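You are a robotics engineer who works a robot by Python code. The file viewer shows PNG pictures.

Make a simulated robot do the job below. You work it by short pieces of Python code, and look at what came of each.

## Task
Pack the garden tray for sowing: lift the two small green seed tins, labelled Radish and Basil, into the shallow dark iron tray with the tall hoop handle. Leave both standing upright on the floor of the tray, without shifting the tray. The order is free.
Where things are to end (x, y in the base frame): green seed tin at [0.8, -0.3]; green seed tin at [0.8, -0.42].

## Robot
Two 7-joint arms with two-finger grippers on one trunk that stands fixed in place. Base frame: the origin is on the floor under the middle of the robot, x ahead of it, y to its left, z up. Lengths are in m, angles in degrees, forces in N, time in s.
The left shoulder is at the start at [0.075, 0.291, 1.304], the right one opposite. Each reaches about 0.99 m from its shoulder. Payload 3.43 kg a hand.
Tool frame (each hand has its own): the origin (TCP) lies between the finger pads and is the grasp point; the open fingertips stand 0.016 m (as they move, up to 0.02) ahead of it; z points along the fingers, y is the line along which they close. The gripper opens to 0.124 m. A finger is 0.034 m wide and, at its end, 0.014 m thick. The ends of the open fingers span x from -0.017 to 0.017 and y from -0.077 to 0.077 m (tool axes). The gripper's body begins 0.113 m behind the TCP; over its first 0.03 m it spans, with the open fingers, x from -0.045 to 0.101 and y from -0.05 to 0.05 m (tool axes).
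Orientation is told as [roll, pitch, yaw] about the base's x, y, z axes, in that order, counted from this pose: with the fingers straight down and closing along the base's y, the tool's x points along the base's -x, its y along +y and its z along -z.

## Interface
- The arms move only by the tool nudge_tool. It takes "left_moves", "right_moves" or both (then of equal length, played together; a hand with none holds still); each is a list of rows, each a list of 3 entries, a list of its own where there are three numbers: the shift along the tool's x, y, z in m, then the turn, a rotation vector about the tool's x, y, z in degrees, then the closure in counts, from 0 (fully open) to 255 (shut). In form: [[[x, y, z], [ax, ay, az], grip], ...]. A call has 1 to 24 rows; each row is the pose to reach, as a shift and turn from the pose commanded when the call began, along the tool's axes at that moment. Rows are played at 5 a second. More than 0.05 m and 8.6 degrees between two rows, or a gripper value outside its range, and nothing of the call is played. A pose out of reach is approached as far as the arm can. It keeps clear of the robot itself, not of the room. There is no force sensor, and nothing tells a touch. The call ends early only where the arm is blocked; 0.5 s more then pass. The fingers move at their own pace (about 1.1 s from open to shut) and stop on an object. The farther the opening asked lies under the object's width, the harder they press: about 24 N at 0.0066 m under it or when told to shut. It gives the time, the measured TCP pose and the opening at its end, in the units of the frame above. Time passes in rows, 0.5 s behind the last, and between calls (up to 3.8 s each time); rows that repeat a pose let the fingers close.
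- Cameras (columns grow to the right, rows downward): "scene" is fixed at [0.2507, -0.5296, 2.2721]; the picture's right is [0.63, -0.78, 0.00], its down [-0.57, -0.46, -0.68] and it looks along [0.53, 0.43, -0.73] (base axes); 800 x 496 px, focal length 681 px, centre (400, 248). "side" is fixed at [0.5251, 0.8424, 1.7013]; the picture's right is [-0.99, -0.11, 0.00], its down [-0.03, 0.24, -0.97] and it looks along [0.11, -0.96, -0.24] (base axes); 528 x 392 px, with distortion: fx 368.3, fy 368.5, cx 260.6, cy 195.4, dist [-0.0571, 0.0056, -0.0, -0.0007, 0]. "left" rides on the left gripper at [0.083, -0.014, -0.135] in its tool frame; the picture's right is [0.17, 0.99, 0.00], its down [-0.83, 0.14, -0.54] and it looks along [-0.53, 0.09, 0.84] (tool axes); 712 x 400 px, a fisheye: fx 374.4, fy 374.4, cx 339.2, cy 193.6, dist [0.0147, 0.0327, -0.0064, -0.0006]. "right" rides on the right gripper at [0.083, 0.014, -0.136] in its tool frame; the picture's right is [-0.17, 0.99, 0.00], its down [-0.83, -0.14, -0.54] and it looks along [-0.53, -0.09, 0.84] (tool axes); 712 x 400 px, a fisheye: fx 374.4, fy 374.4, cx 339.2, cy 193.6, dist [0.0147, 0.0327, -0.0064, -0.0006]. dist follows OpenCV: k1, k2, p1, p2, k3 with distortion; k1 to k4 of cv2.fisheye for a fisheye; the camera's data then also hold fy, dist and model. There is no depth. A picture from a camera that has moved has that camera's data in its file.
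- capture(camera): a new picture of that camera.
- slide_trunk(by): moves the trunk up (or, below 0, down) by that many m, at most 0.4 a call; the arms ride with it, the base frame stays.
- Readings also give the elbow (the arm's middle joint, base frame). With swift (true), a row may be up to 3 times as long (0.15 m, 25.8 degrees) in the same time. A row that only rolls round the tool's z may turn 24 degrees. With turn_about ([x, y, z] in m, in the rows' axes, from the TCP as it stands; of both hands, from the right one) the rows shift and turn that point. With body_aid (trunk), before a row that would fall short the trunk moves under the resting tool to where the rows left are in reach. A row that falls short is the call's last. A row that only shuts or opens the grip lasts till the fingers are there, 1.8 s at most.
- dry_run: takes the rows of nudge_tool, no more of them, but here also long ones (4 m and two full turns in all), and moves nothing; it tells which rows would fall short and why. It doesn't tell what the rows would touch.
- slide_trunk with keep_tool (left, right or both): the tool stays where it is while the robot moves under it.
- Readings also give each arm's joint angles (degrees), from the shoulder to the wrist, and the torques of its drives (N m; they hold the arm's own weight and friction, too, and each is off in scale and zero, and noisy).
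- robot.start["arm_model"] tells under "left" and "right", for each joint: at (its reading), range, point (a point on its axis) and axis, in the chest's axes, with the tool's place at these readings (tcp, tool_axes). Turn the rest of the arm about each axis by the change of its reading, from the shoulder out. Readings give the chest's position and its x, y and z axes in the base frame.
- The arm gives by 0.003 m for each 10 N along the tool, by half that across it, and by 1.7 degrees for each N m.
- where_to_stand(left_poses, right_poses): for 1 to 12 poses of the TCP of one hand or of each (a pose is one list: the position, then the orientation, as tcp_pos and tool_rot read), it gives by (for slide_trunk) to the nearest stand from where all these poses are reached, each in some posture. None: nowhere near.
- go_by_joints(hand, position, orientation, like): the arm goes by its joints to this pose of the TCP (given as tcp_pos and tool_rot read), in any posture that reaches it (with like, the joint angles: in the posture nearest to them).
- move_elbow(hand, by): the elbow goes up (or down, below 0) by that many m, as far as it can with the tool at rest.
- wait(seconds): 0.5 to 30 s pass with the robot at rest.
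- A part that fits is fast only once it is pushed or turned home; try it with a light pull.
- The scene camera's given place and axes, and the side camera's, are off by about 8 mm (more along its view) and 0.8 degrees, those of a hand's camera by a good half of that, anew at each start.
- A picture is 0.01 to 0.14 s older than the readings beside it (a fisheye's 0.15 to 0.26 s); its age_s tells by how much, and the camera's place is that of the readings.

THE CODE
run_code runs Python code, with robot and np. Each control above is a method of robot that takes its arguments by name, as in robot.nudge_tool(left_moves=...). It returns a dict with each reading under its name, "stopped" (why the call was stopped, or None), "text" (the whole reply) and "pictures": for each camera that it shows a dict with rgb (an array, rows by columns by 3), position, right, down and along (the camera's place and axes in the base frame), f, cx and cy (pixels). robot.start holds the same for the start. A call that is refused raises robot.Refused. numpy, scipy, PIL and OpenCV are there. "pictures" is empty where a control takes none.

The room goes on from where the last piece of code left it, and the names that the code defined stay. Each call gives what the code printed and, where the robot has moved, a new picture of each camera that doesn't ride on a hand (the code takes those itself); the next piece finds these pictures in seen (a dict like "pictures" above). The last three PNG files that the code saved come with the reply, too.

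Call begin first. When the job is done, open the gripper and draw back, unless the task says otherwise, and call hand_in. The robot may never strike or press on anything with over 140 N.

Request:
begin()

```text
The code runs in /workdir/runs/start0.
time_s: 0.0
left_tcp_pos: [0.5989, 0.2911, 1.2681]
left_tool_rot: [0.0, 0.1, 0.0]
left_grip_width: 0.1238
left_joint angles: [165.6, 21.7, -129.4, 79.8, -83.6, 46.4, 134.6]
left_joint torques: [15.03, -2.75, 9.22, -9.06, 0.03, -0.06, -0.19]
left_elbow: [0.3338, 0.4103, 1.5651]
right_tcp_pos: [0.4398, -0.29, 1.3232]
right_tool_rot: [-0.1, 0.0, 0.0]
right_grip_width: 0.1238
right_joint angles: [5.4, 146.7, 55.0, 110.1, -83.3, 53.4, 151.9]
right_joint torques: [13.72, 3.75, 6.35, -7.04, 0.12, -0.06, -0.12]
right_elbow: [0.2152, -0.4833, 1.6102]
trunk travel left (down, up): [-0.459, 0.132]
chest position: [0.0567, 0.0007, 1.3131]
chest axes: [[0.8926, 0.0, -0.4509], [0.0, 1.0, 0.0], [0.4509, 0.0, 0.8926]]
at 0 s; pictures: scene, side
```

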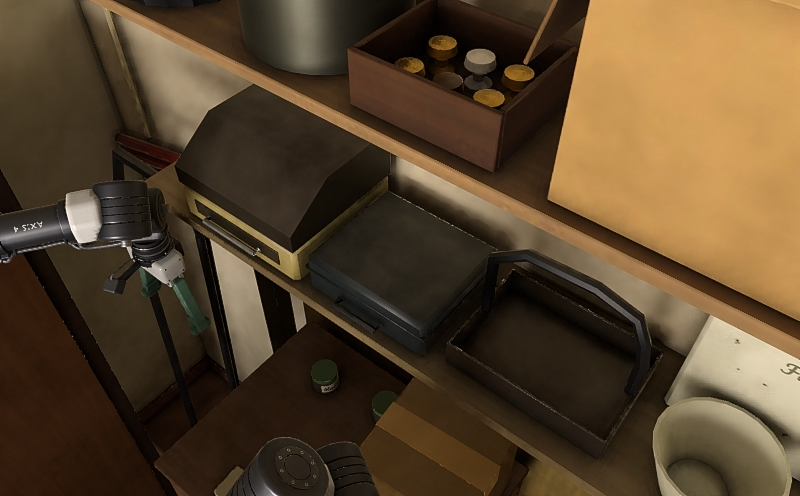

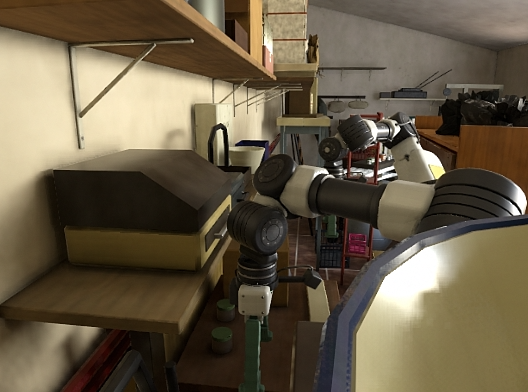

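```python
from PIL import Image
import numpy as np, json
s=robot.start
print({k:(v if k not in('pictures',) else list(v)) for k,v in s.items() if k!='text'})
def sv(p,name,sc=1):
    im=Image.fromarray(p['rgb'])
    if sc!=1: im=im.resize((int(im.width*sc),int(im.height*sc)),Image.LANCZOS)
    im.save(name)
def info(p): return {k:v for k,v in p.items() if k!='rgb'}
P={}
for c in ['left','right','scene']:
    r=robot.capture(camera=c); P[c]=r['pictures'][c]; print(info(P[c]))
sv(P['left'],'l.png',1.5); sv(P['right'],'r.png',1.5); sv(P['scene'],'s.png',2)
```

```text
{'stopped': None, 'time_s': 0.0, 'left_tcp_pos': [0.5989, 0.2911, 1.2681], 'left_tool_rot': [0.0, 0.1, 0.0], 'left_grip_width': 0.1238, 'left_joint angles': [165.6, 21.7, -129.4, 79.8, -83.6, 46.4, 134.6], 'left_joint torques': [15.03, -2.75, 9.22, -9.06, 0.03, -0.06, -0.19], 'left_elbow': [0.3338, 0.4103, 1.5651], 'right_tcp_pos': [0.4398, -0.29, 1.3232], 'right_tool_rot': [-0.1, 0.0, 0.0], 'right_grip_width': 0.1238, 'right_joint angles': [5.4, 146.7, 55.0, 110.1, -83.3, 53.4, 151.9], 'right_joint torques': [13.72, 3.75, 6.35, -7.04, 0.12, -0.06, -0.12], 'right_elbow': [0.2152, -0.4833, 1.6102], 'trunk travel left (down, up)': [-0.459, 0.132], 'chest position': [0.0567, 0.0007, 1.3131], 'chest axes': [[0.8926, 0.0, -0.4509], [0.0, 1.0, 0.0], [0.4509, 0.0, 0.8926]], 'pictures': ['scene', 'right', 'left', 'side'], 'arm_model': {'left': {'at': [165.55, 21.69, -129.38, 79.77, -83.65, 46.35, 134.62], 'range': [[-66.0, 170.0], [-23.0, 147.0], [-147.0, 147.0], [2.0, 144.0], [-84.0, 84.0], [-115.0, 115.0], [-172.0, 172.0]], 'point': [[0.02, 0.2161, 0.0], [0.02, 0.291, 0.0], [0.0468, 0.3336, 0.1039], [0.1312, 0.4101, 0.35], [0.3315, 0.2496, 0.4538], [0.3929, 0.291, 0.4227], [0.4177, 0.291, 0.3736]], 'axis': [[0.0, -1.0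, 0.0], [-0.9684, 0.0, 0.2495], [-0.2319, -0.3696, -0.8998], [0.69, 0.5895, -0.42], [-0.1064, -0.4913, -0.8645], [-0.6352, 0.7025, -0.321], [-0.451, 0.0001, 0.8925]], 'slides': [False, False, False, False, False, False, False], 'tcp': [0.5034, 0.2909, 0.204], 'tool_axes': [[-0.8925, 0.0001, -0.451], [0.0002, 1.0, 0.0], [0.451, -0.0001, -0.8925]]}, 'right': {'at': [5.42, 146.68, 55.04, 110.08, -83.26, 53.42, 151.92], 'range': [[-66.0, 170.0], [-23.0, 147.0], [-147.0, 147.0], [2.0, 144.0], [-84.0, 84.0], [-115.0, 115.0], [-172.0, 172.0]], 'point': [[0.02, -0.216, 0.0], [0.02, -0.291, 0.0], [0.0109, -0.3544, 0.096], [0.0066, -0.4804, 0.3362], [0.1538, -0.2607, 0.418], [0.2261, -0.2911, 0.401], [0.2509, -0.291, 0.3519]], 'axis': [[0.0, -1.0, 0.0], [-0.9955, 0.0, -0.0945], [-0.0789, -0.5493, 0.8319], [-0.8456, 0.4789, 0.236], [0.1071, -0.2809, 0.9537], [0.4202, 0.8822, 0.2126], [0.451, 0.0003, -0.8925]], 'slides': [False, False, False, False, False, False, False], 'tcp': [0.3366, -0.291, 0.1823], 'tool_axes': [[-0.8925, 0.0002, -0.451], [0.0, 1.0, 0.0004], [0.451, 0.0003, -0.8925]]}}}
{'position': array([0.5154, 0.2775, 1.4022]), 'right': array([-1.653e-01,  9.862e-01,  3.000e-04]), 'down': array([0.8301, 0.139 , 0.5401]), 'along': array([ 0.5326,  0.0896, -0.8416]), 'f': 374.4, 'cx': 339.2, 'cy': 193.6, 'fy': 374.4, 'dist': array([ 0.0147,  0.0327, -0.0064, -0.0006]), 'model': 'fisheye', 'age_s': 0.238}
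{'position': array([ 0.3563, -0.2774,  1.4578]), 'right': array([1.654e-01, 9.862e-01, 6.000e-04]), 'down': array([ 0.8304, -0.1396,  0.5394]), 'along': array([ 0.532 , -0.0888, -0.842 ]), 'f': 374.4, 'cx': 339.2, 'cy': 193.6, 'fy': 374.4, 'dist': array([ 0.0147,  0.0327, -0.0064, -0.0006]), 'model': 'fisheye', 'age_s': 0.189}
{'position': array([ 0.2507, -0.5296,  2.2721]), 'right': array([ 0.6272, -0.7789,  0.    ]), 'down': array([-0.5688, -0.458 , -0.6832]), 'along': array([ 0.5321,  0.4285, -0.7303]), 'f': 681.4, 'cx': 400.0, 'cy': 248.0, 'age_s': 0.058}
at 0 s; pictures: l.png, r.png, s.png
```

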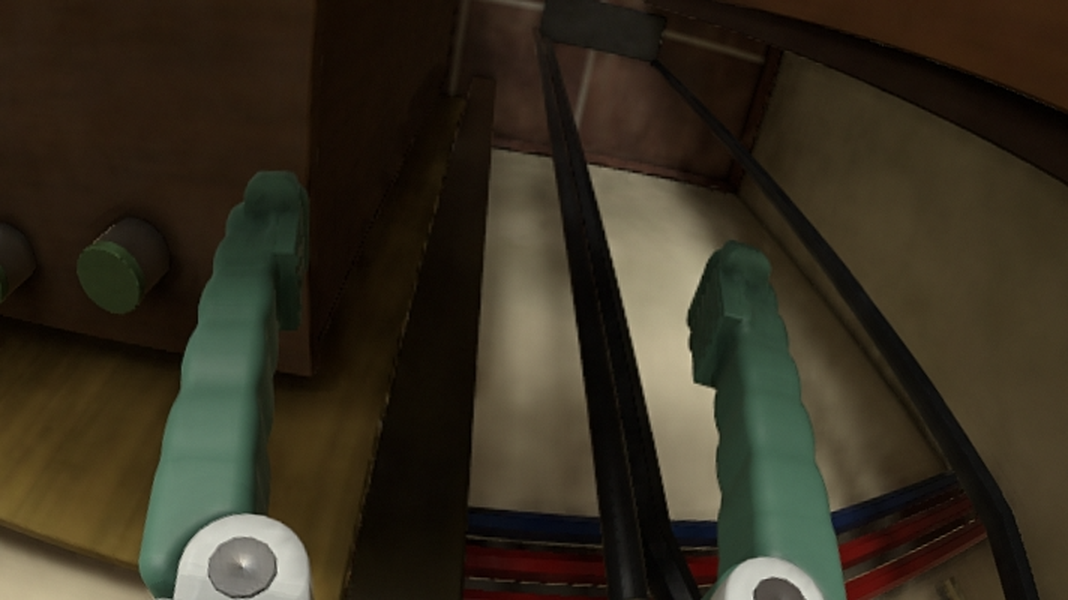

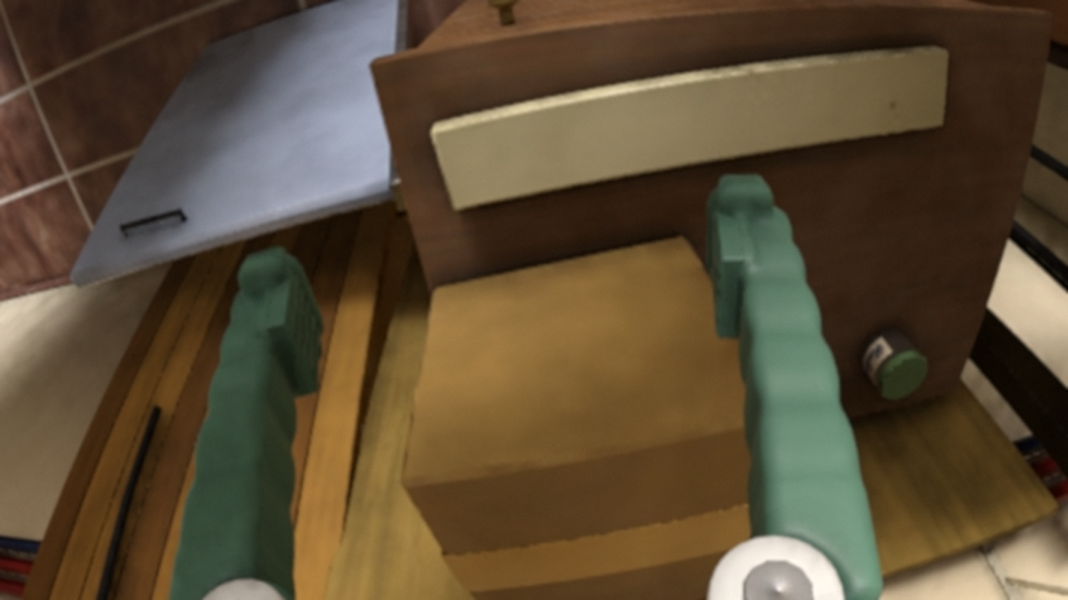

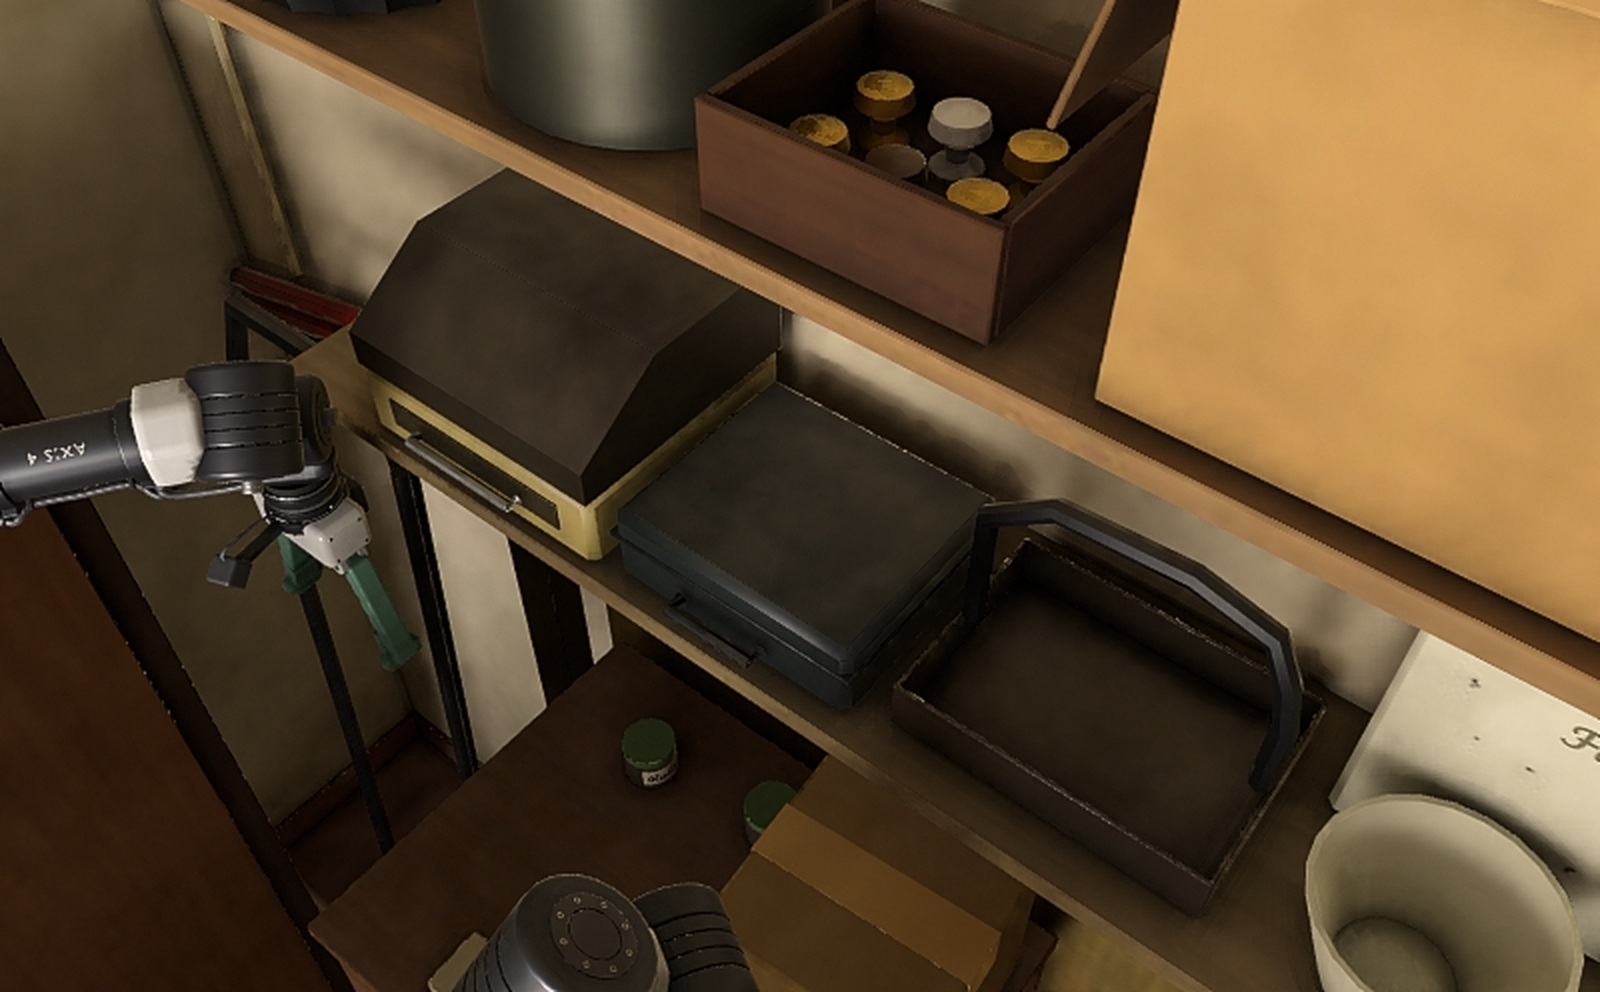

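```python
import cv2
from scipy.spatial.transform import Rotation as R
def ray(p,u,v):
    K=np.array([[p['f'],0,p['cx']],[0,p.get('fy',p['f']),p['cy']],[0,0,1.]])
    pt=np.array([[[u,v]]],float)
    if p.get('model')=='fisheye': x,y=cv2.fisheye.undistortPoints(pt,K,np.array(p['dist'],float))[0,0]
    elif 'dist' in p: x,y=cv2.undistortPoints(pt,K,np.array(p['dist'],float))[0,0]
    else: x,y=(u-p['cx'])/p['f'],(v-p['cy'])/p['f']
    d=x*np.array(p['right'])+y*np.array(p['down'])+np.array(p['along'])
    return np.array(p['position']),d/np.linalg.norm(d)
def proj(p,X):
    X=np.atleast_2d(np.array(X,float))-np.array(p['position'])
    c=np.stack([X@p['right'],X@p['down'],X@p['along']],1)
    K=np.array([[p['f'],0,p['cx']],[0,p.get('fy',p['f']),p['cy']],[0,0,1.]])
    if p.get('model')=='fisheye':
        r=np.hypot(c[:,0],c[:,1]);th=np.arctan2(r,c[:,2]);k=p['dist']
        td=th*(1+k[0]*th**2+k[1]*th**4+k[2]*th**6+k[3]*th**8)
        return np.stack([K[0,0]*td*c[:,0]/r+K[0,2],K[1,1]*td*c[:,1]/r+K[1,2]],1)
    return cv2.projectPoints(c,np.zeros(3),np.zeros(3),K,np.array(p.get('dist',np.zeros(5)),float))[0][:,0]
def tri(*obs):
    A=np.zeros((3,3));b=np.zeros(3);rs=[]
    for p,u,v in obs:
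        o,d=ray(p,u,v);M=np.eye(3)-np.outer(d,d);A+=M;b+=M@o;rs.append((o,M))
    X=np.linalg.solve(A,b)
    return X.round(4),[round(float(np.linalg.norm(M@(X-o))),4) for o,M in rs]
def onz(p,u,v,z):
    o,d=ray(p,u,v);return (o+d*(z-o[2])/d[2]).round(4)
def onax(p,u,v,ax,z):
    o,d=ray(p,u,v);return (o+d*(z-o[ax])/d[ax]).round(4)
P['side']=robot.capture(camera='side')['pictures']['side']
print('tinA',tri((P['scene'],324.5,370.5),(P['left'],108/1.5,279/1.5),(P['right'],903/1.5,374/1.5),(P['side'],222,333)))
print('tinB',tri((P['scene'],385,402),(P['side'],225,304)))
def crop(p,box,sc,name,gam=0.7):
    a=(255*(p['rgb']/255.)**gam).astype(np.uint8)
    im=Image.fromarray(a).crop(box); im=im.resize((int(im.width*sc),int(im.height*sc)),Image.BICUBIC); im.save(name)
crop(P['side'],(0,0,528,392),3,'a.png')
crop(P['scene'],(400,200,750,496),4,'b.png',0.55)
```

```text
tinA (array([0.7211, 0.04  , 1.1345]), [0.0104, 0.0019, 0.0079, 0.0055])
tinB (array([ 0.7416, -0.0942,  1.1445]), [0.0054, 0.0054])
at 0 s; pictures: a.png, b.png
```

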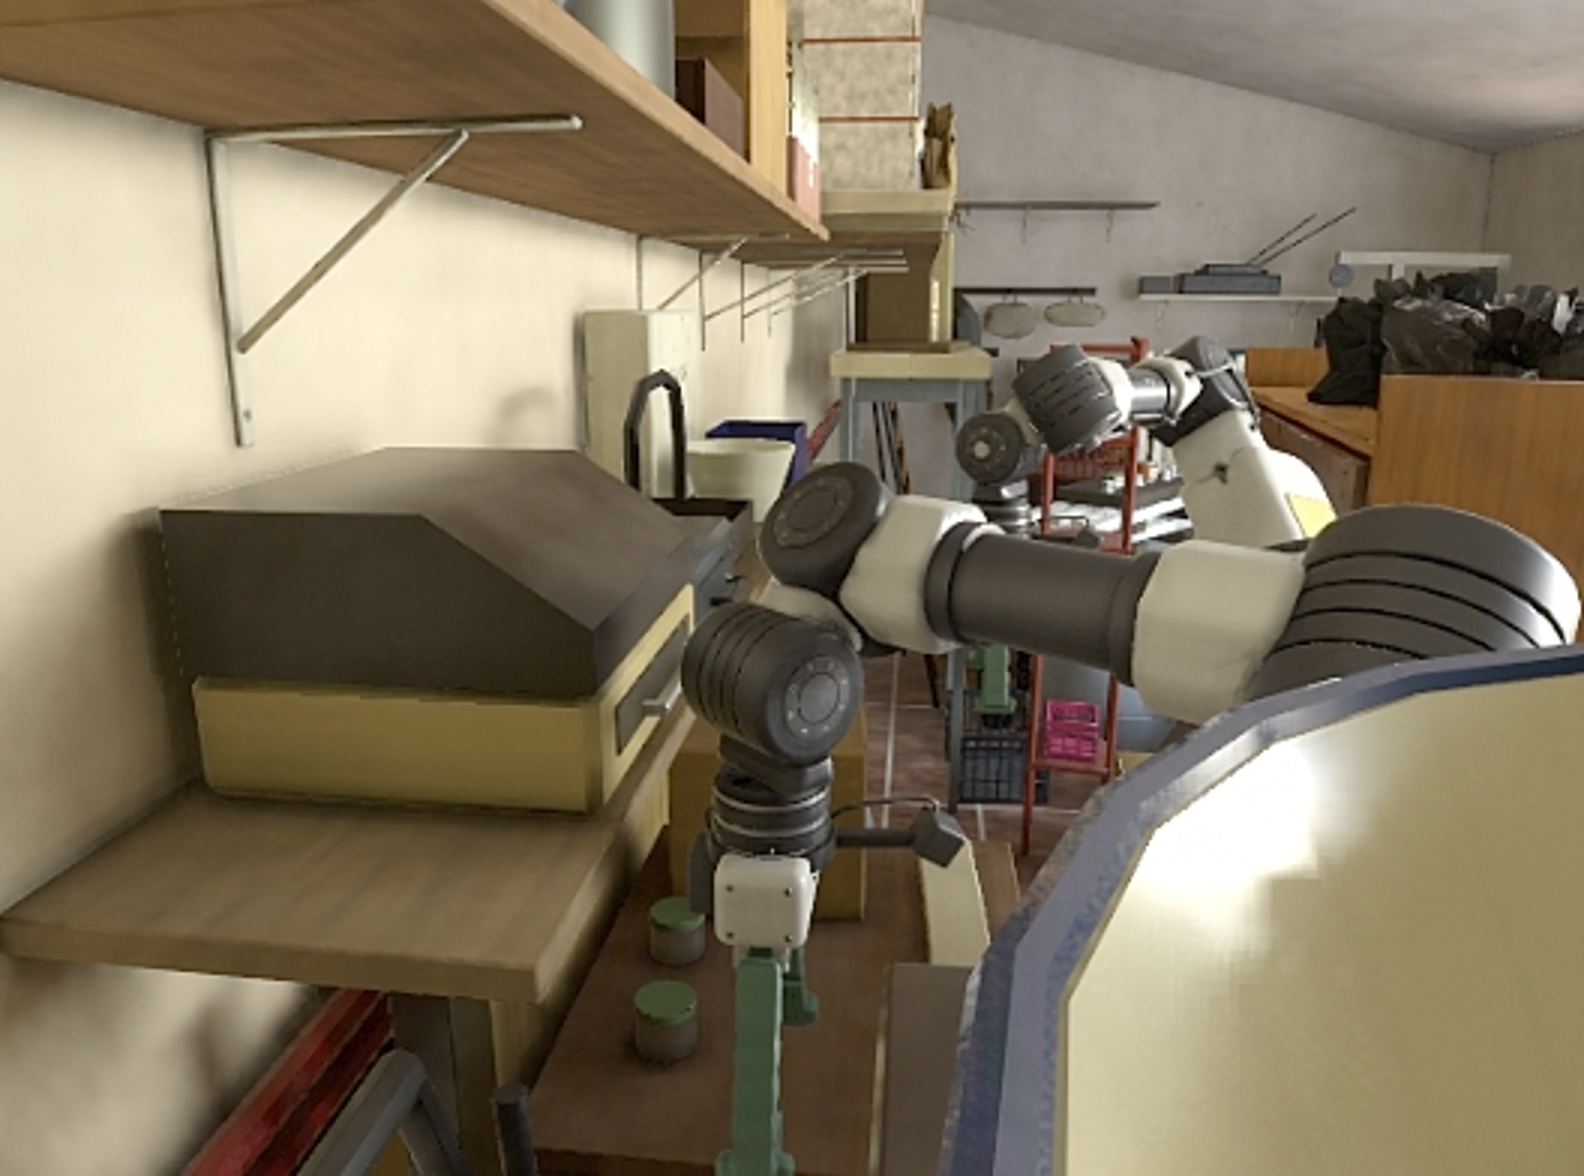

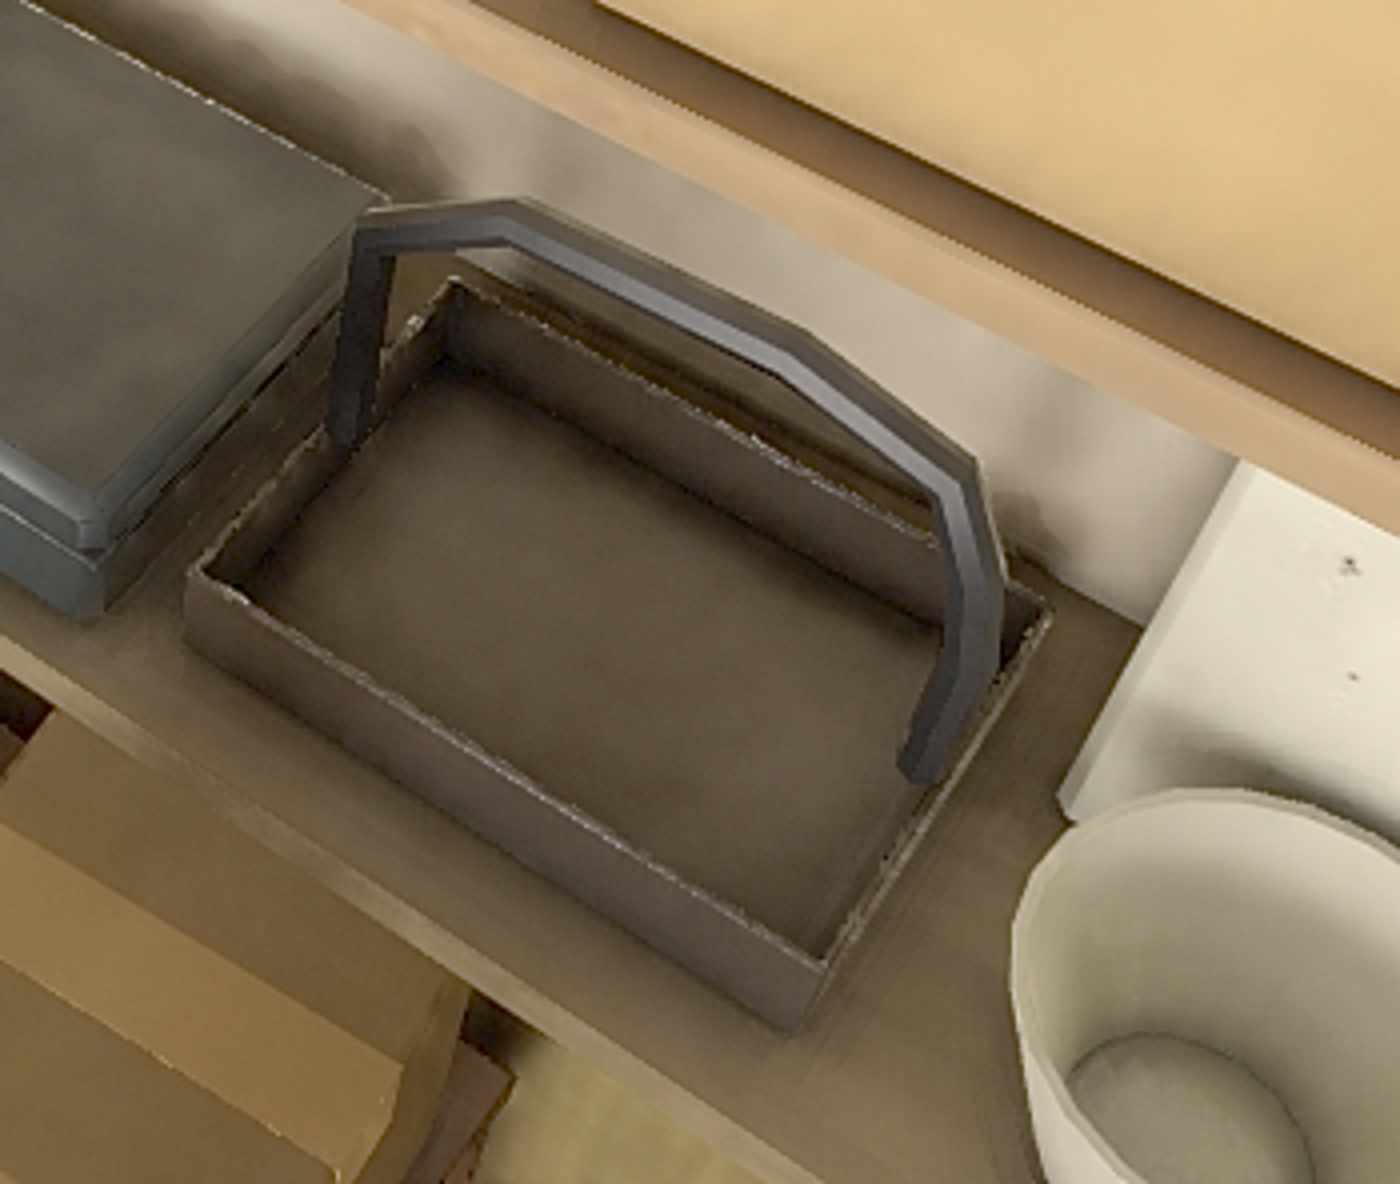

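```python
S=P['scene'];D=P['side'];Rr=P['right'];L=P['left']
print('oven lid front-left',tri((S,352/2,325/2),(D,592/3,630/3)))
print('oven lid top-left',tri((S,418/2,222/2),(D,420/3,515/3)))
print('oven lid top-right',tri((S,657/2,350/2),(D,578/3,450/3)))
print('oven bottom-left',tri((S,383/2,425/2),(D,590/3,812/3)))
print('handle top',tri((S,400+650/4,200+262/4),(D,662/3,372/3)))
print('box top corner',tri((S,400+395/4,200+1060/4),(Rr,443/1.5,555/1.5)))
print('table corner',tri((S,308/2,930/2),(Rr,1050/1.5,12/1.5)))
print('table far corner',tri((S,620/2,643/2),(L,313/1.5,376/1.5)))
for z in (1.38,1.4,1.42,1.44):
    print(z,'shelf corner',onz(D,535/3,967/3,z),'edge scene',onz(S,400,200+635/4,z),onz(S,400+820/4,200+1180/4,z),'tray bottom',onz(S,400+186/4,200+640/4,z),onz(S,400+795/4,200+1033/4,z))
for z in (1.44,1.46,1.48):
    print(z,[onz(S,400+u/4,200+v/4,z) for u,v in[(192,570),(825,965),(1052,607),(455,280)]])
```

```text
oven lid front-left (array([0.692 , 0.3034, 1.5446]), [0.0061, 0.0061])
oven lid top-left (array([0.7792, 0.3024, 1.6021]), [0.0027, 0.0027])
oven lid top-right (array([0.7776, 0.0331, 1.606 ]), [0.0059, 0.0059])
oven bottom-left (array([0.6944, 0.3006, 1.4366]), [0.0009, 0.0009])
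handle top (array([ 0.797 , -0.3394,  1.647 ]), [0.0084, 0.0084])
box top corner (array([ 0.7113, -0.3658,  1.2555]), [0.0209, 0.0209])
table corner (array([0.4033, 0.1828, 1.0734]), [0.0048, 0.0048])
table far corner (array([0.8173, 0.1759, 1.0918]), [0.0029, 0.0029])
1.38 shelf corner [0.7063 0.3656 1.38  ] edge scene [ 0.7169 -0.1542  1.38  ] [ 0.7201 -0.5039  1.38  ] tray bottom [ 0.7604 -0.2119  1.38  ] [ 0.7621 -0.4727  1.38  ]
1.4 shelf corner [0.6951 0.3953 1.4   ] edge scene [ 0.7064 -0.1626  1.4   ] [ 0.7096 -0.5045  1.4   ] tray bottom [ 0.749 -0.219  1.4  ] [ 0.7507 -0.474   1.4   ]
1.42 shelf corner [0.6838 0.4249 1.42  ] edge scene [ 0.696 -0.171  1.42 ] [ 0.6991 -0.5051  1.42  ] tray bottom [ 0.7375 -0.2261  1.42  ] [ 0.7392 -0.4753  1.42  ]
1.44 shelf corner [0.6725 0.4546 1.44  ] edge scene [ 0.6855 -0.1794  1.44  ] [ 0.6886 -0.5057  1.44  ] tray bottom [ 0.7261 -0.2333  1.44  ] [ 0.7277 -0.4766  1.44  ]
1.44 [array([ 0.7523, -0.2168,  1.44  ]), array([ 0.7555, -0.473 ,  1.44  ]), array([ 0.9364, -0.4716,  1.44  ]), array([ 0.9347, -0.2158,  1.44  ])]
1.46 [array([ 0.7403, -0.2244,  1.46  ]), array([ 0.7434, -0.4744,  1.46  ]), array([ 0.92 , -0.473,  1.46 ]), array([ 0.9182, -0.2234,  1.46  ])]
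1.48 [array([ 0.7282, -0.2319,  1.48  ]), array([ 0.7313, -0.4757,  1.48  ]), array([ 0.9035, -0.4744,  1.48  ]), array([ 0.9018, -0.2309,  1.48  ])]
at 0 s; pictures: none, as the robot has not moved
```

```python
zt=1.085
a=onz(Rr,433/1.5,288/1.5,zt);b=onz(Rr,683/1.5,238/1.5,zt);print('box bottom front',a,b)
print('box top front right',onax(Rr,403/1.5,483/1.5,0,a[0]))
print('box side cam',onz(D,865/3,920/3,zt),onz(D,672/3,900/3,zt))
yb=b[1]
print('box top side',onax(D,866/3,755/3,1,yb),onax(D,670/3,752/3,1,yb))
for z in (1.26,1.28,1.3): print(z,'box top scene',onz(S,828/2,757/2,z),onz(S,722/2,885/2,z),onz(S,1030/2,897/2,z))
print('board',[onz(Rr,u/1.5,v/1.5,1.1) for u,v in[(432,125),(455,210),(947,47),(945,125)]])
print('table',[onz(Rr,u/1.5,v/1.5,zt) for u,v in[(372,62),(1050,12),(960,380)]])
# upper shelf front edge: intersect two planes
def plane(p,a,b):
    o,d1=ray(p,*a);_,d2=ray(p,*b);n=np.cross(d1,d2);n/=np.linalg.norm(n);return n,n@o
def line_at_y(pl1,pl2,y):
    return np.linalg.solve(np.array([pl1[0],pl2[0],[0,1,0]]),[pl1[1],pl2[1],y]).round(3)
p1=plane(S,(200/2,0),(1600/2,722/2));p2=plane(D,(485/3,0),(826/3,238/3))
print('upper shelf edge',[line_at_y(p1,p2,y) for y in(0.3,0,-0.4)])
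AM=s['arm_model']
def fk(hand,q,rd):
    m=AM[hand];Rm=np.eye(3);t=np.zeros(3);pts=[];axs=[]
    for i in range(7):
        p=np.array(m['point'][i]);a=np.array(m['axis'][i]);a=a/np.linalg.norm(a)
        pts.append(Rm@p+t);axs.append(Rm@a)
        Ri=R.from_rotvec(a*np.radians(q[i]-m['at'][i])).as_matrix()
        t=Rm@(p-Ri@p)+t;Rm=Rm@Ri
    tcp=Rm@np.array(m['tcp'])+t;T=Rm@np.array(m['tool_axes']).T
    C=np.array(rd['chest axes']).T;c=np.array(rd['chest position'])
    return C@tcp+c,C@T,np.array(pts)@C.T+c
R0=np.diag([-1.,1,-1])
def rot(rpy): return R.from_euler('xyz',rpy,degrees=True).as_matrix()@R0
for h in('left','right'):
    p,T,pts=fk(h,s[h+'_joint angles'],s);print(p.round(3),T.round(2),pts.round(3))
```

```text
box bottom front [ 0.5797 -0.3755  1.085 ] [ 0.5669 -0.1768  1.085 ]
box top front right [ 0.5797 -0.3709  1.2766]
box side cam [ 0.5568 -0.1973  1.085 ] [ 0.7667 -0.2144  1.085 ]
box top side [ 0.5589 -0.1768  1.2794] [ 0.7558 -0.1768  1.2733]
1.26 box top scene [ 0.7632 -0.1479  1.26  ] [ 0.6159 -0.1551  1.26  ] [ 0.7621 -0.3532  1.26  ]
1.28 box top scene [ 0.7531 -0.1554  1.28  ] [ 0.6086 -0.1625  1.28  ] [ 0.752  -0.3567  1.28  ]
1.3 box top scene [ 0.7429 -0.163   1.3   ] [ 0.6014 -0.1699  1.3   ] [ 0.7419 -0.3602  1.3   ]
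board [array([ 0.4472, -0.3435,  1.1   ]), array([ 0.5103, -0.3412,  1.1   ]), array([0.4265, 0.037 , 1.1   ]), array([0.4881, 0.0441, 1.1   ])]
table [array([ 0.3996, -0.3764,  1.085 ]), array([0.3972, 0.1679, 1.085 ]), array([0.7974, 0.172 , 1.085 ])]
upper shelf edge [array([0.686, 0.3  , 1.819]), array([0.684, 0.   , 1.821]), array([ 0.68 , -0.4  ,  1.823])]
[0.598 0.291 1.268] [[-1.  0.  0.]
 [ 0.  1. -0.]
 [-0. -0. -1.]] [[0.075 0.217 1.304]
 [0.075 0.292 1.304]
 [0.145 0.334 1.385]
 [0.331 0.411 1.567]
 [0.557 0.25  1.569]
 [0.598 0.292 1.514]
 [0.598 0.292 1.459]]
[ 0.439 -0.291  1.324] [[-1.  0. -0.]
 [ 0.  1. -0.]
 [ 0. -0. -1.]] [[ 0.075 -0.215  1.304]
 [ 0.075 -0.29   1.304]
 [ 0.11  -0.354  1.394]
 [ 0.214 -0.48   1.61 ]
 [ 0.383 -0.26   1.617]
 [ 0.439 -0.29   1.569]
 [ 0.439 -0.29   1.514]]
at 0 s; pictures: none, as the robot has not moved
```

```python
poses=[[0.72,0.04,1.115,0,-45,0],[0.74,-0.095,1.115,0,-45,-10],[0.6,-0.05,1.2,0,-45,0],[0.58,-0.2,1.54,0,-45,0],[0.8,-0.3,1.47,0,-45,0],[0.8,-0.42,1.47,0,-45,0],[0.8,-0.42,1.54,0,-45,0]]
print(robot.where_to_stand(right_poses=poses)['text'])
cur=dict(s)
def rows_for(hand,wps,grip,rd=None,step=0.03,astep=6,base=None):
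    rd=rd or cur
    p0,T0=base if base is not None else (np.array(rd[hand+'_tcp_pos']),rot(rd[hand+'_tool_rot']))
    rows=[];pp,TT=p0,T0
    for w in wps:
        p1=np.array(w[:3],float);T1=rot(w[3:6])
        rv=R.from_matrix(TT.T@T1).as_rotvec()
        n=max(1,int(np.ceil(max(np.linalg.norm(p1-pp)/step,np.degrees(np.linalg.norm(rv))/astep))))
        for i in range(1,n+1):
            p=pp+(p1-pp)*i/n;T=TT@R.from_rotvec(rv*i/n).as_matrix()
            rows.append([(T0.T@(p-p0)).tolist(),np.degrees(R.from_matrix(T0.T@T).as_rotvec()).tolist(),grip])
        pp,TT=p1,T1
    return rows
for w in poses:
    r=robot.dry_run(right_moves=rows_for('right',[[0.55,-0.2,1.38,0,-45,0],w],0,step=1,astep=100));print(w,r['text'])
print(r.keys())
```

```text
by: 0.1
[0.72, 0.04, 1.115, 0, -45, 0] right hand would fall short: row 1, 2 (row 1: joint 2, 5, 7 at its end (1 is at the shoulder); short by 0.037 m and 12.0 degrees; another posture of the arm reaches the last pose; with body_aid the robot looks for a place from which the rows are in reach)
[0.74, -0.095, 1.115, 0, -45, -10] right hand would fall short: row 1, 2 (row 1: joint 2, 5, 7 at its end (1 is at the shoulder); short by 0.037 m and 12.0 degrees; another posture of the arm reaches the last pose; with body_aid the robot looks for a place from which the rows are in reach)
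[0.6, -0.05, 1.2, 0, -45, 0] right hand would fall short: row 1, 2 (row 1: joint 2, 5, 7 at its end (1 is at the shoulder); short by 0.037 m and 12.0 degrees; another posture of the arm reaches the last pose; with body_aid the robot looks for a place from which the rows are in reach)
[0.58, -0.2, 1.54, 0, -45, 0] right hand would fall short: row 1, 2 (row 1: joint 2, 5, 7 at its end (1 is at the shoulder); short by 0.037 m and 12.0 degrees; the last pose is in reach with the trunk moved by 0.1 m; with body_aid the robot looks for a place from which the rows are in reach)
[0.8, -0.3, 1.47, 0, -45, 0] right hand would fall short: row 1, 2 (row 1: joint 2, 5, 7 at its end (1 is at the shoulder); short by 0.037 m and 12.0 degrees; another posture of the arm reaches the last pose; with body_aid the robot looks for a place from which the rows are in reach)
[0.8, -0.42, 1.47, 0, -45, 0] right hand would fall short: row 1, 2 (row 1: joint 2, 5, 7 at its end (1 is at the shoulder); short by 0.037 m and 12.0 degrees; another posture of the arm reaches the last pose; with body_aid the robot looks for a place from which the rows are in reach)
[0.8, -0.42, 1.54, 0, -45, 0] right hand would fall short: row 1, 2 (row 1: joint 2, 5, 7 at its end (1 is at the shoulder); short by 0.037 m and 12.0 degrees; another posture of the arm reaches the last pose; with body_aid the robot looks for a place from which the rows are in reach)
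dict_keys(['stopped', 'text', 'right hand would fall short', 'pictures'])
at 0 s; pictures: scene, side
```

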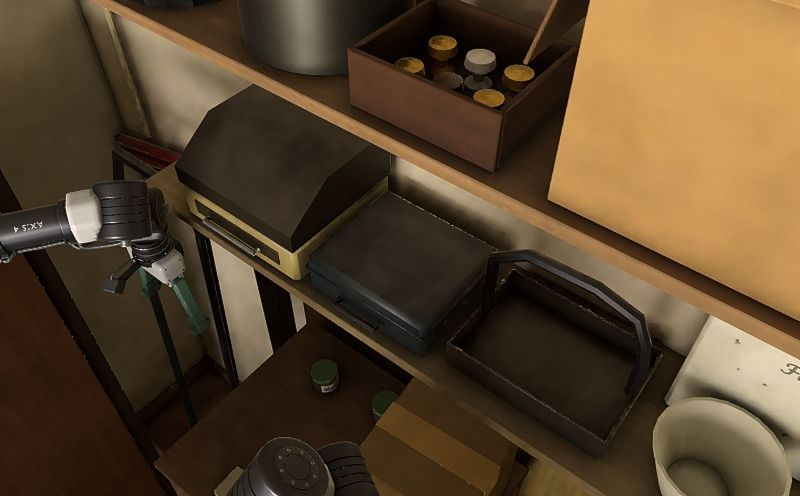

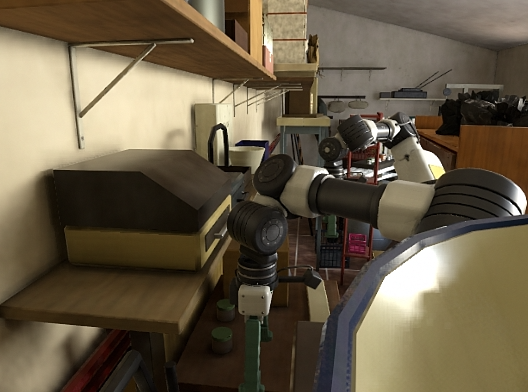

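```python
def upd(r,show=True):
    global cur
    cur={**cur,**{k:v for k,v in r.items() if k not in('pictures',)}}
    if show:
        print('t',r.get('time_s'),'stopped',r.get('stopped'))
        for k in('right_tcp_pos','right_tool_rot','right_grip_width','right_joint angles','right_joint torques','right_elbow','left_tcp_pos','chest position'): print('  ',k,cur[k])
    return r
r=robot.slide_trunk(by=0.05);upd(r,False);print(r['text'])
```

```text
time_s: 1.2
left_tcp_pos: [0.6, 0.2913, 1.317]
left_tool_rot: [0.0, 0.2, 0.0]
left_grip_width: 0.1238
left_joint angles: [158.4, 19.9, -130.4, 75.6, -83.7, 46.7, 132.2]
left_joint torques: [16.38, -1.59, 9.16, -8.7, -0.05, -0.03, -0.11]
left_elbow: [0.3282, 0.4018, 1.618]
right_tcp_pos: [0.4403, -0.2916, 1.3728]
right_tool_rot: [0.3, -0.4, 0.0]
right_grip_width: 0.1238
right_joint angles: [-2.0, 146.6, 55.4, 108.3, -83.4, 51.6, 151.0]
right_joint torques: [14.6, 3.51, 6.23, -7.42, 0.07, 0.03, -0.07]
right_elbow: [0.209, -0.4788, 1.6581]
trunk travel left (down, up): [-0.509, 0.082]
chest position: [0.0413, -0.0005, 1.3659]
chest axes: [[0.9297, 0.0, -0.3684], [0.0, 1.0, 0.0], [0.3684, 0.0, 0.9297]]
at 1 s; pictures: scene, side
```

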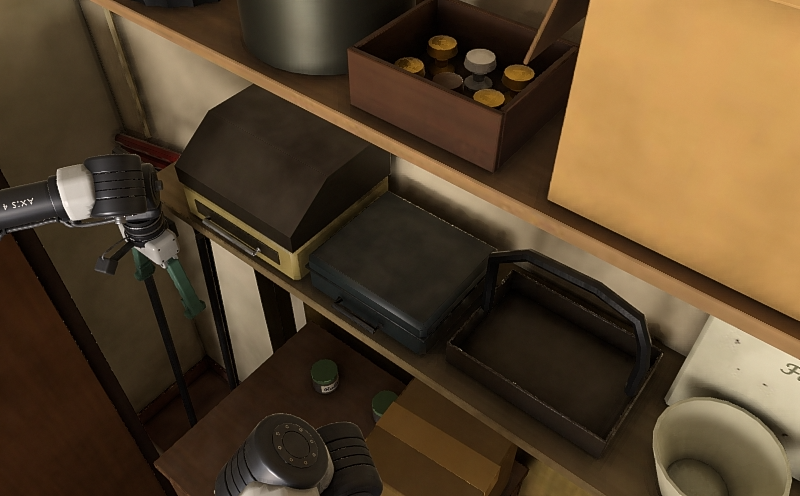

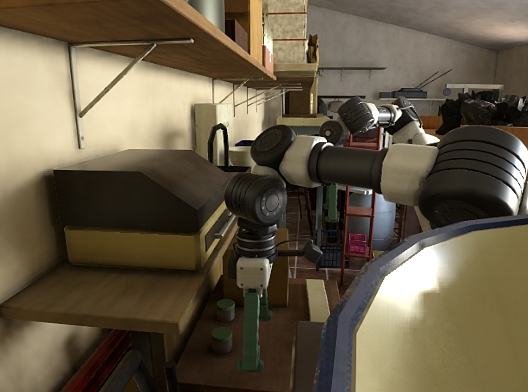

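```python
r=robot.slide_trunk(by=0.05);upd(r);print(cur['chest axes'])
from scipy.optimize import least_squares
rng_=np.array(AM['right']['range'])
def ik(w,q0,hand='right',reg=1e-4,rd=None,qref=None):
    rd=rd or cur
    Tt=rot(w[3:6]);pt=np.array(w[:3]);qref=np.array(q0) if qref is None else qref
    def f(q):
        p,T,_=fk(hand,q,rd)
        return np.r_[(p-pt),0.3*R.from_matrix(Tt.T@T).as_rotvec(),reg*np.radians(q-qref)]
    q0=np.clip(q0,rng_[:,0]+2.01,rng_[:,1]-2.01)
    o=least_squares(f,q0,bounds=(rng_[:,0]+2,rng_[:,1]-2),x_scale=50,max_nfev=60)
    return o.x,np.linalg.norm(o.fun[:6])
rs=np.random.RandomState(0)
for w in [[0.72,0.04,1.115,0,-45,0],[0.74,-0.095,1.115,0,-45,-10],[0.58,-0.2,1.54,0,-45,0],[0.8,-0.36,1.5,0,-45,0]]:
    print(w);sol=[]
    for i in range(25):
        q,e=ik(w,rs.uniform(rng_[:,0],rng_[:,1]))
        if e<1e-3: sol.append(q)
    for q in sorted(sol,key=lambda q:q[0]):
        pts=fk('right',q,cur)[2];print('  ',q.round(0),'elb',pts[3].round(2),'w',pts[4].round(2))
```

```text
t 2.4 stopped None
   right_tcp_pos [0.4205, -0.2924, 1.457]
   right_tool_rot [0.4, -5.4, 0.0]
   right_grip_width 0.1238
   right_joint angles [-6.6, 146.6, 55.9, 107.2, -83.7, 50.4, 150.5]
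   right_joint torques [14.54, 4.81, 6.07, -7.42, 0.15, -0.07, -0.21]
   right_elbow [0.1657, -0.4821, 1.7227]
   left_tcp_pos [0.6006, 0.2909, 1.3648]
   chest position [0.014, 0.0004, 1.4197]
[[0.9713, 0.0, -0.2378], [0.0, 1.0, 0.0], [0.2378, 0.0, 0.9713]]
[0.72, 0.04, 1.115, 0, -45, 0]
   [ 58. -21. -41.  67.  60. -71. -17.] elb [ 0.3  -0.13  1.18] w [0.48 0.06 1.26]
   [ 58. -21. -41.  67.  60. -71. -17.] elb [ 0.3  -0.13  1.18] w [0.48 0.06 1.26]
   [ 60. -13. -49.  71.  44. -79.   7.] elb [ 0.32 -0.18  1.18] w [0.48 0.03 1.24]
   [ 61. -10. -51.  74.  30. -82.  21.] elb [ 0.32 -0.2   1.18] w [0.49 0.01 1.24]
   [ 61.  -8. -51.  75.  24. -82.  28.] elb [ 0.33 -0.21  1.18] w [0.49 0.   1.25]
   [ 62.  -8. -51.  75.  23. -82.  28.] elb [ 0.33 -0.21  1.18] w [0.49 0.   1.25]
   [ 62.  -8. -51.  75.  23. -82.  29.] elb [ 0.33 -0.21  1.18] w [0.49 0.   1.25]
   [ 62.  -7. -51.  76.  12. -83.  39.] elb [ 0.33 -0.22  1.18] w [ 0.5  -0.01  1.25]
   [ 63.  -6. -50.  76.   5. -83.  46.] elb [ 0.33 -0.23  1.18] w [ 0.5  -0.02  1.26]
   [ 64.  -5. -50.  76.  -9. -83.  59.] elb [ 0.34 -0.23  1.19] w [ 0.51 -0.03  1.27]
   [ 66.  -4. -49.  75. -22. -82.  72.] elb [ 0.35 -0.24  1.2 ] w [ 0.52 -0.04  1.28]
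   [ 73.  -4. -52.  70. -48. -78.  99.] elb [ 0.37 -0.24  1.23] w [ 0.54 -0.04  1.31]
   [ 75.  -3. -54.  69. -53. -76. 106.] elb [ 0.38 -0.24  1.25] w [ 0.55 -0.03  1.32]
   [ 78.  -3. -58.  68. -58. -73. 113.] elb [ 0.39 -0.24  1.26] w [ 0.55 -0.03  1.33]
   [ 126.  -21. -145.   72.  -41.   -8. -170.] elb [ 0.37 -0.14  1.52] w [0.5  0.04 1.35]
   [ 126.  -21. -145.   72.  -41.   -8. -170.] elb [ 0.37 -0.14  1.52] w [0.5  0.04 1.35]
   [ 126.  -21. -145.   72.  -41.   -8. -170.] elb [ 0.37 -0.14  1.52] w [0.5  0.04 1.35]
[0.74, -0.095, 1.115, 0, -45, -10]
   [ 56. -21. -23.  72.  74. -62. -40.] elb [ 0.29 -0.14  1.17] w [ 0.51 -0.01  1.28]
   [ 56. -19. -26.  72.  74. -65. -38.] elb [ 0.3  -0.15  1.17] w [ 0.51 -0.01  1.27]
   [ 58. -11. -38.  74.  70. -75. -23.] elb [ 0.31 -0.2   1.17] w [ 0.51 -0.02  1.25]
   [ 60.  -3. -47.  78.  55. -83.  -0.] elb [ 0.32 -0.25  1.17] w [ 0.51 -0.05  1.24]
   [ 60.  -1. -48.  79.  46. -85.   9.] elb [ 0.33 -0.26  1.16] w [ 0.51 -0.07  1.24]
   [ 60.   1. -48.  81.  37. -85.  18.] elb [ 0.33 -0.27  1.16] w [ 0.51 -0.08  1.24]
   [ 60.   3. -47.  82.  25. -86.  29.] elb [ 0.33 -0.29  1.16] w [ 0.51 -0.09  1.24]
   [ 62.   5. -42.  83. -20. -86.  69.] elb [ 0.34 -0.31  1.18] w [ 0.53 -0.13  1.27]
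   [ 66.   6. -41.  80. -46. -85.  92.] elb [ 0.35 -0.31  1.2 ] w [ 0.55 -0.14  1.3 ]
   [ 68.   6. -42.  78. -53. -83. 101.] elb [ 0.36 -0.31  1.21] w [ 0.56 -0.14  1.31]
   [ 70.   6. -44.  76. -61. -81. 110.] elb [ 0.37 -0.31  1.22] w [ 0.57 -0.14  1.32]
   [ 71.   6. -45.  76. -62. -81. 111.] elb [ 0.37 -0.31  1.23] w [ 0.57 -0.14  1.32]
   [ 94.  10. -83.  73. -73. -53. 151.] elb [ 0.41 -0.32  1.36] w [ 0.57 -0.1   1.36]
   [ 125.   -7. -143.   80.  -45.  -14. -170.] elb [ 0.4  -0.22  1.53] w [ 0.53 -0.05  1.36]
   [ 126.   -8. -145.   80.  -44.  -13. -169.] elb [ 0.39 -0.22  1.54] w [ 0.53 -0.05  1.36]
[0.58, -0.2, 1.54, 0, -45, 0]
   [ 160.   28. -101.  102.  -82.    8.  163.] elb [ 0.24 -0.45  1.7 ] w [ 0.34 -0.2   1.76]
   [ 160.   28. -101.  102.  -82.    8.  163.] elb [ 0.24 -0.45  1.7 ] w [ 0.34 -0.2   1.76]
   [ 160.   28. -101.  102.  -82.    8.  163.] elb [ 0.24 -0.45  1.7 ] w [ 0.34 -0.2   1.76]
   [ 160.   28. -102.  102.  -82.    8.  163.] elb [ 0.24 -0.45  1.7 ] w [ 0.34 -0.2   1.76]
   [ 166.   27. -112.  103.  -73.   12.  165.] elb [ 0.21 -0.44  1.73] w [ 0.34 -0.2   1.76]
[0.8, -0.36, 1.5, 0, -45, 0]
   [  95.    4.    4.   68.    5. -104.  -10.] elb [ 0.42 -0.32  1.39] w [ 0.59 -0.35  1.61]
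   [  95.    5.   -1.   67.   19. -104.  -21.] elb [ 0.42 -0.32  1.39] w [ 0.59 -0.33  1.61]
   [  96.    6.   -5.   65.   31. -104.  -30.] elb [ 0.42 -0.33  1.4 ] w [ 0.59 -0.32  1.61]
   [  98.    2.   18.   63.  -40. -105.   24.] elb [ 0.42 -0.32  1.41] w [ 0.59 -0.39  1.61]
   [  98.    6.   -8.   62.   44. -105.  -40.] elb [ 0.42 -0.33  1.41] w [ 0.6  -0.31  1.62]
   [  99.    2.   19.   62.  -45. -105.   28.] elb [ 0.42 -0.32  1.41] w [ 0.59 -0.4   1.61]
   [ 100.    6.  -12.   59.   55. -105.  -49.] elb [ 0.42 -0.33  1.42] w [ 0.61 -0.3   1.62]
   [ 104.    4.   24.   52.  -71. -105.   50.] elb [ 0.42 -0.33  1.44] w [ 0.61 -0.42  1.62]
   [ 105.    4.   24.   50.  -75. -105.   54.] elb [ 0.42 -0.33  1.45] w [ 0.61 -0.42  1.63]
   [ 106.    5.  -15.   47.   79. -104.  -72.] elb [ 0.42 -0.31  1.46] w [ 0.62 -0.29  1.64]
   [129.  26. -73.  45. -82. -18. 105.] elb [ 0.35 -0.43  1.57] w [ 0.58 -0.38  1.73]
   [130.  27. -78.  46. -81. -14. 106.] elb [ 0.35 -0.44  1.58] w [ 0.58 -0.38  1.73]
   [ 133.  -14.   86.   47.   79.  -11. -121.] elb [ 0.37 -0.23  1.6 ] w [ 0.58 -0.35  1.73]
   [134.  27. -88.  48. -77.  -6. 110.] elb [ 0.34 -0.44  1.59] w [ 0.57 -0.37  1.73]
   [135.  27. -92.  49. -76.  -4. 112.] elb [ 0.34 -0.44  1.6 ] w [ 0.57 -0.37  1.73]
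   [ 151.  -10.  135.   60.   50.   22. -148.] elb [ 0.31 -0.25  1.68] w [ 0.56 -0.38  1.71]
at 2 s; pictures: scene, side
```

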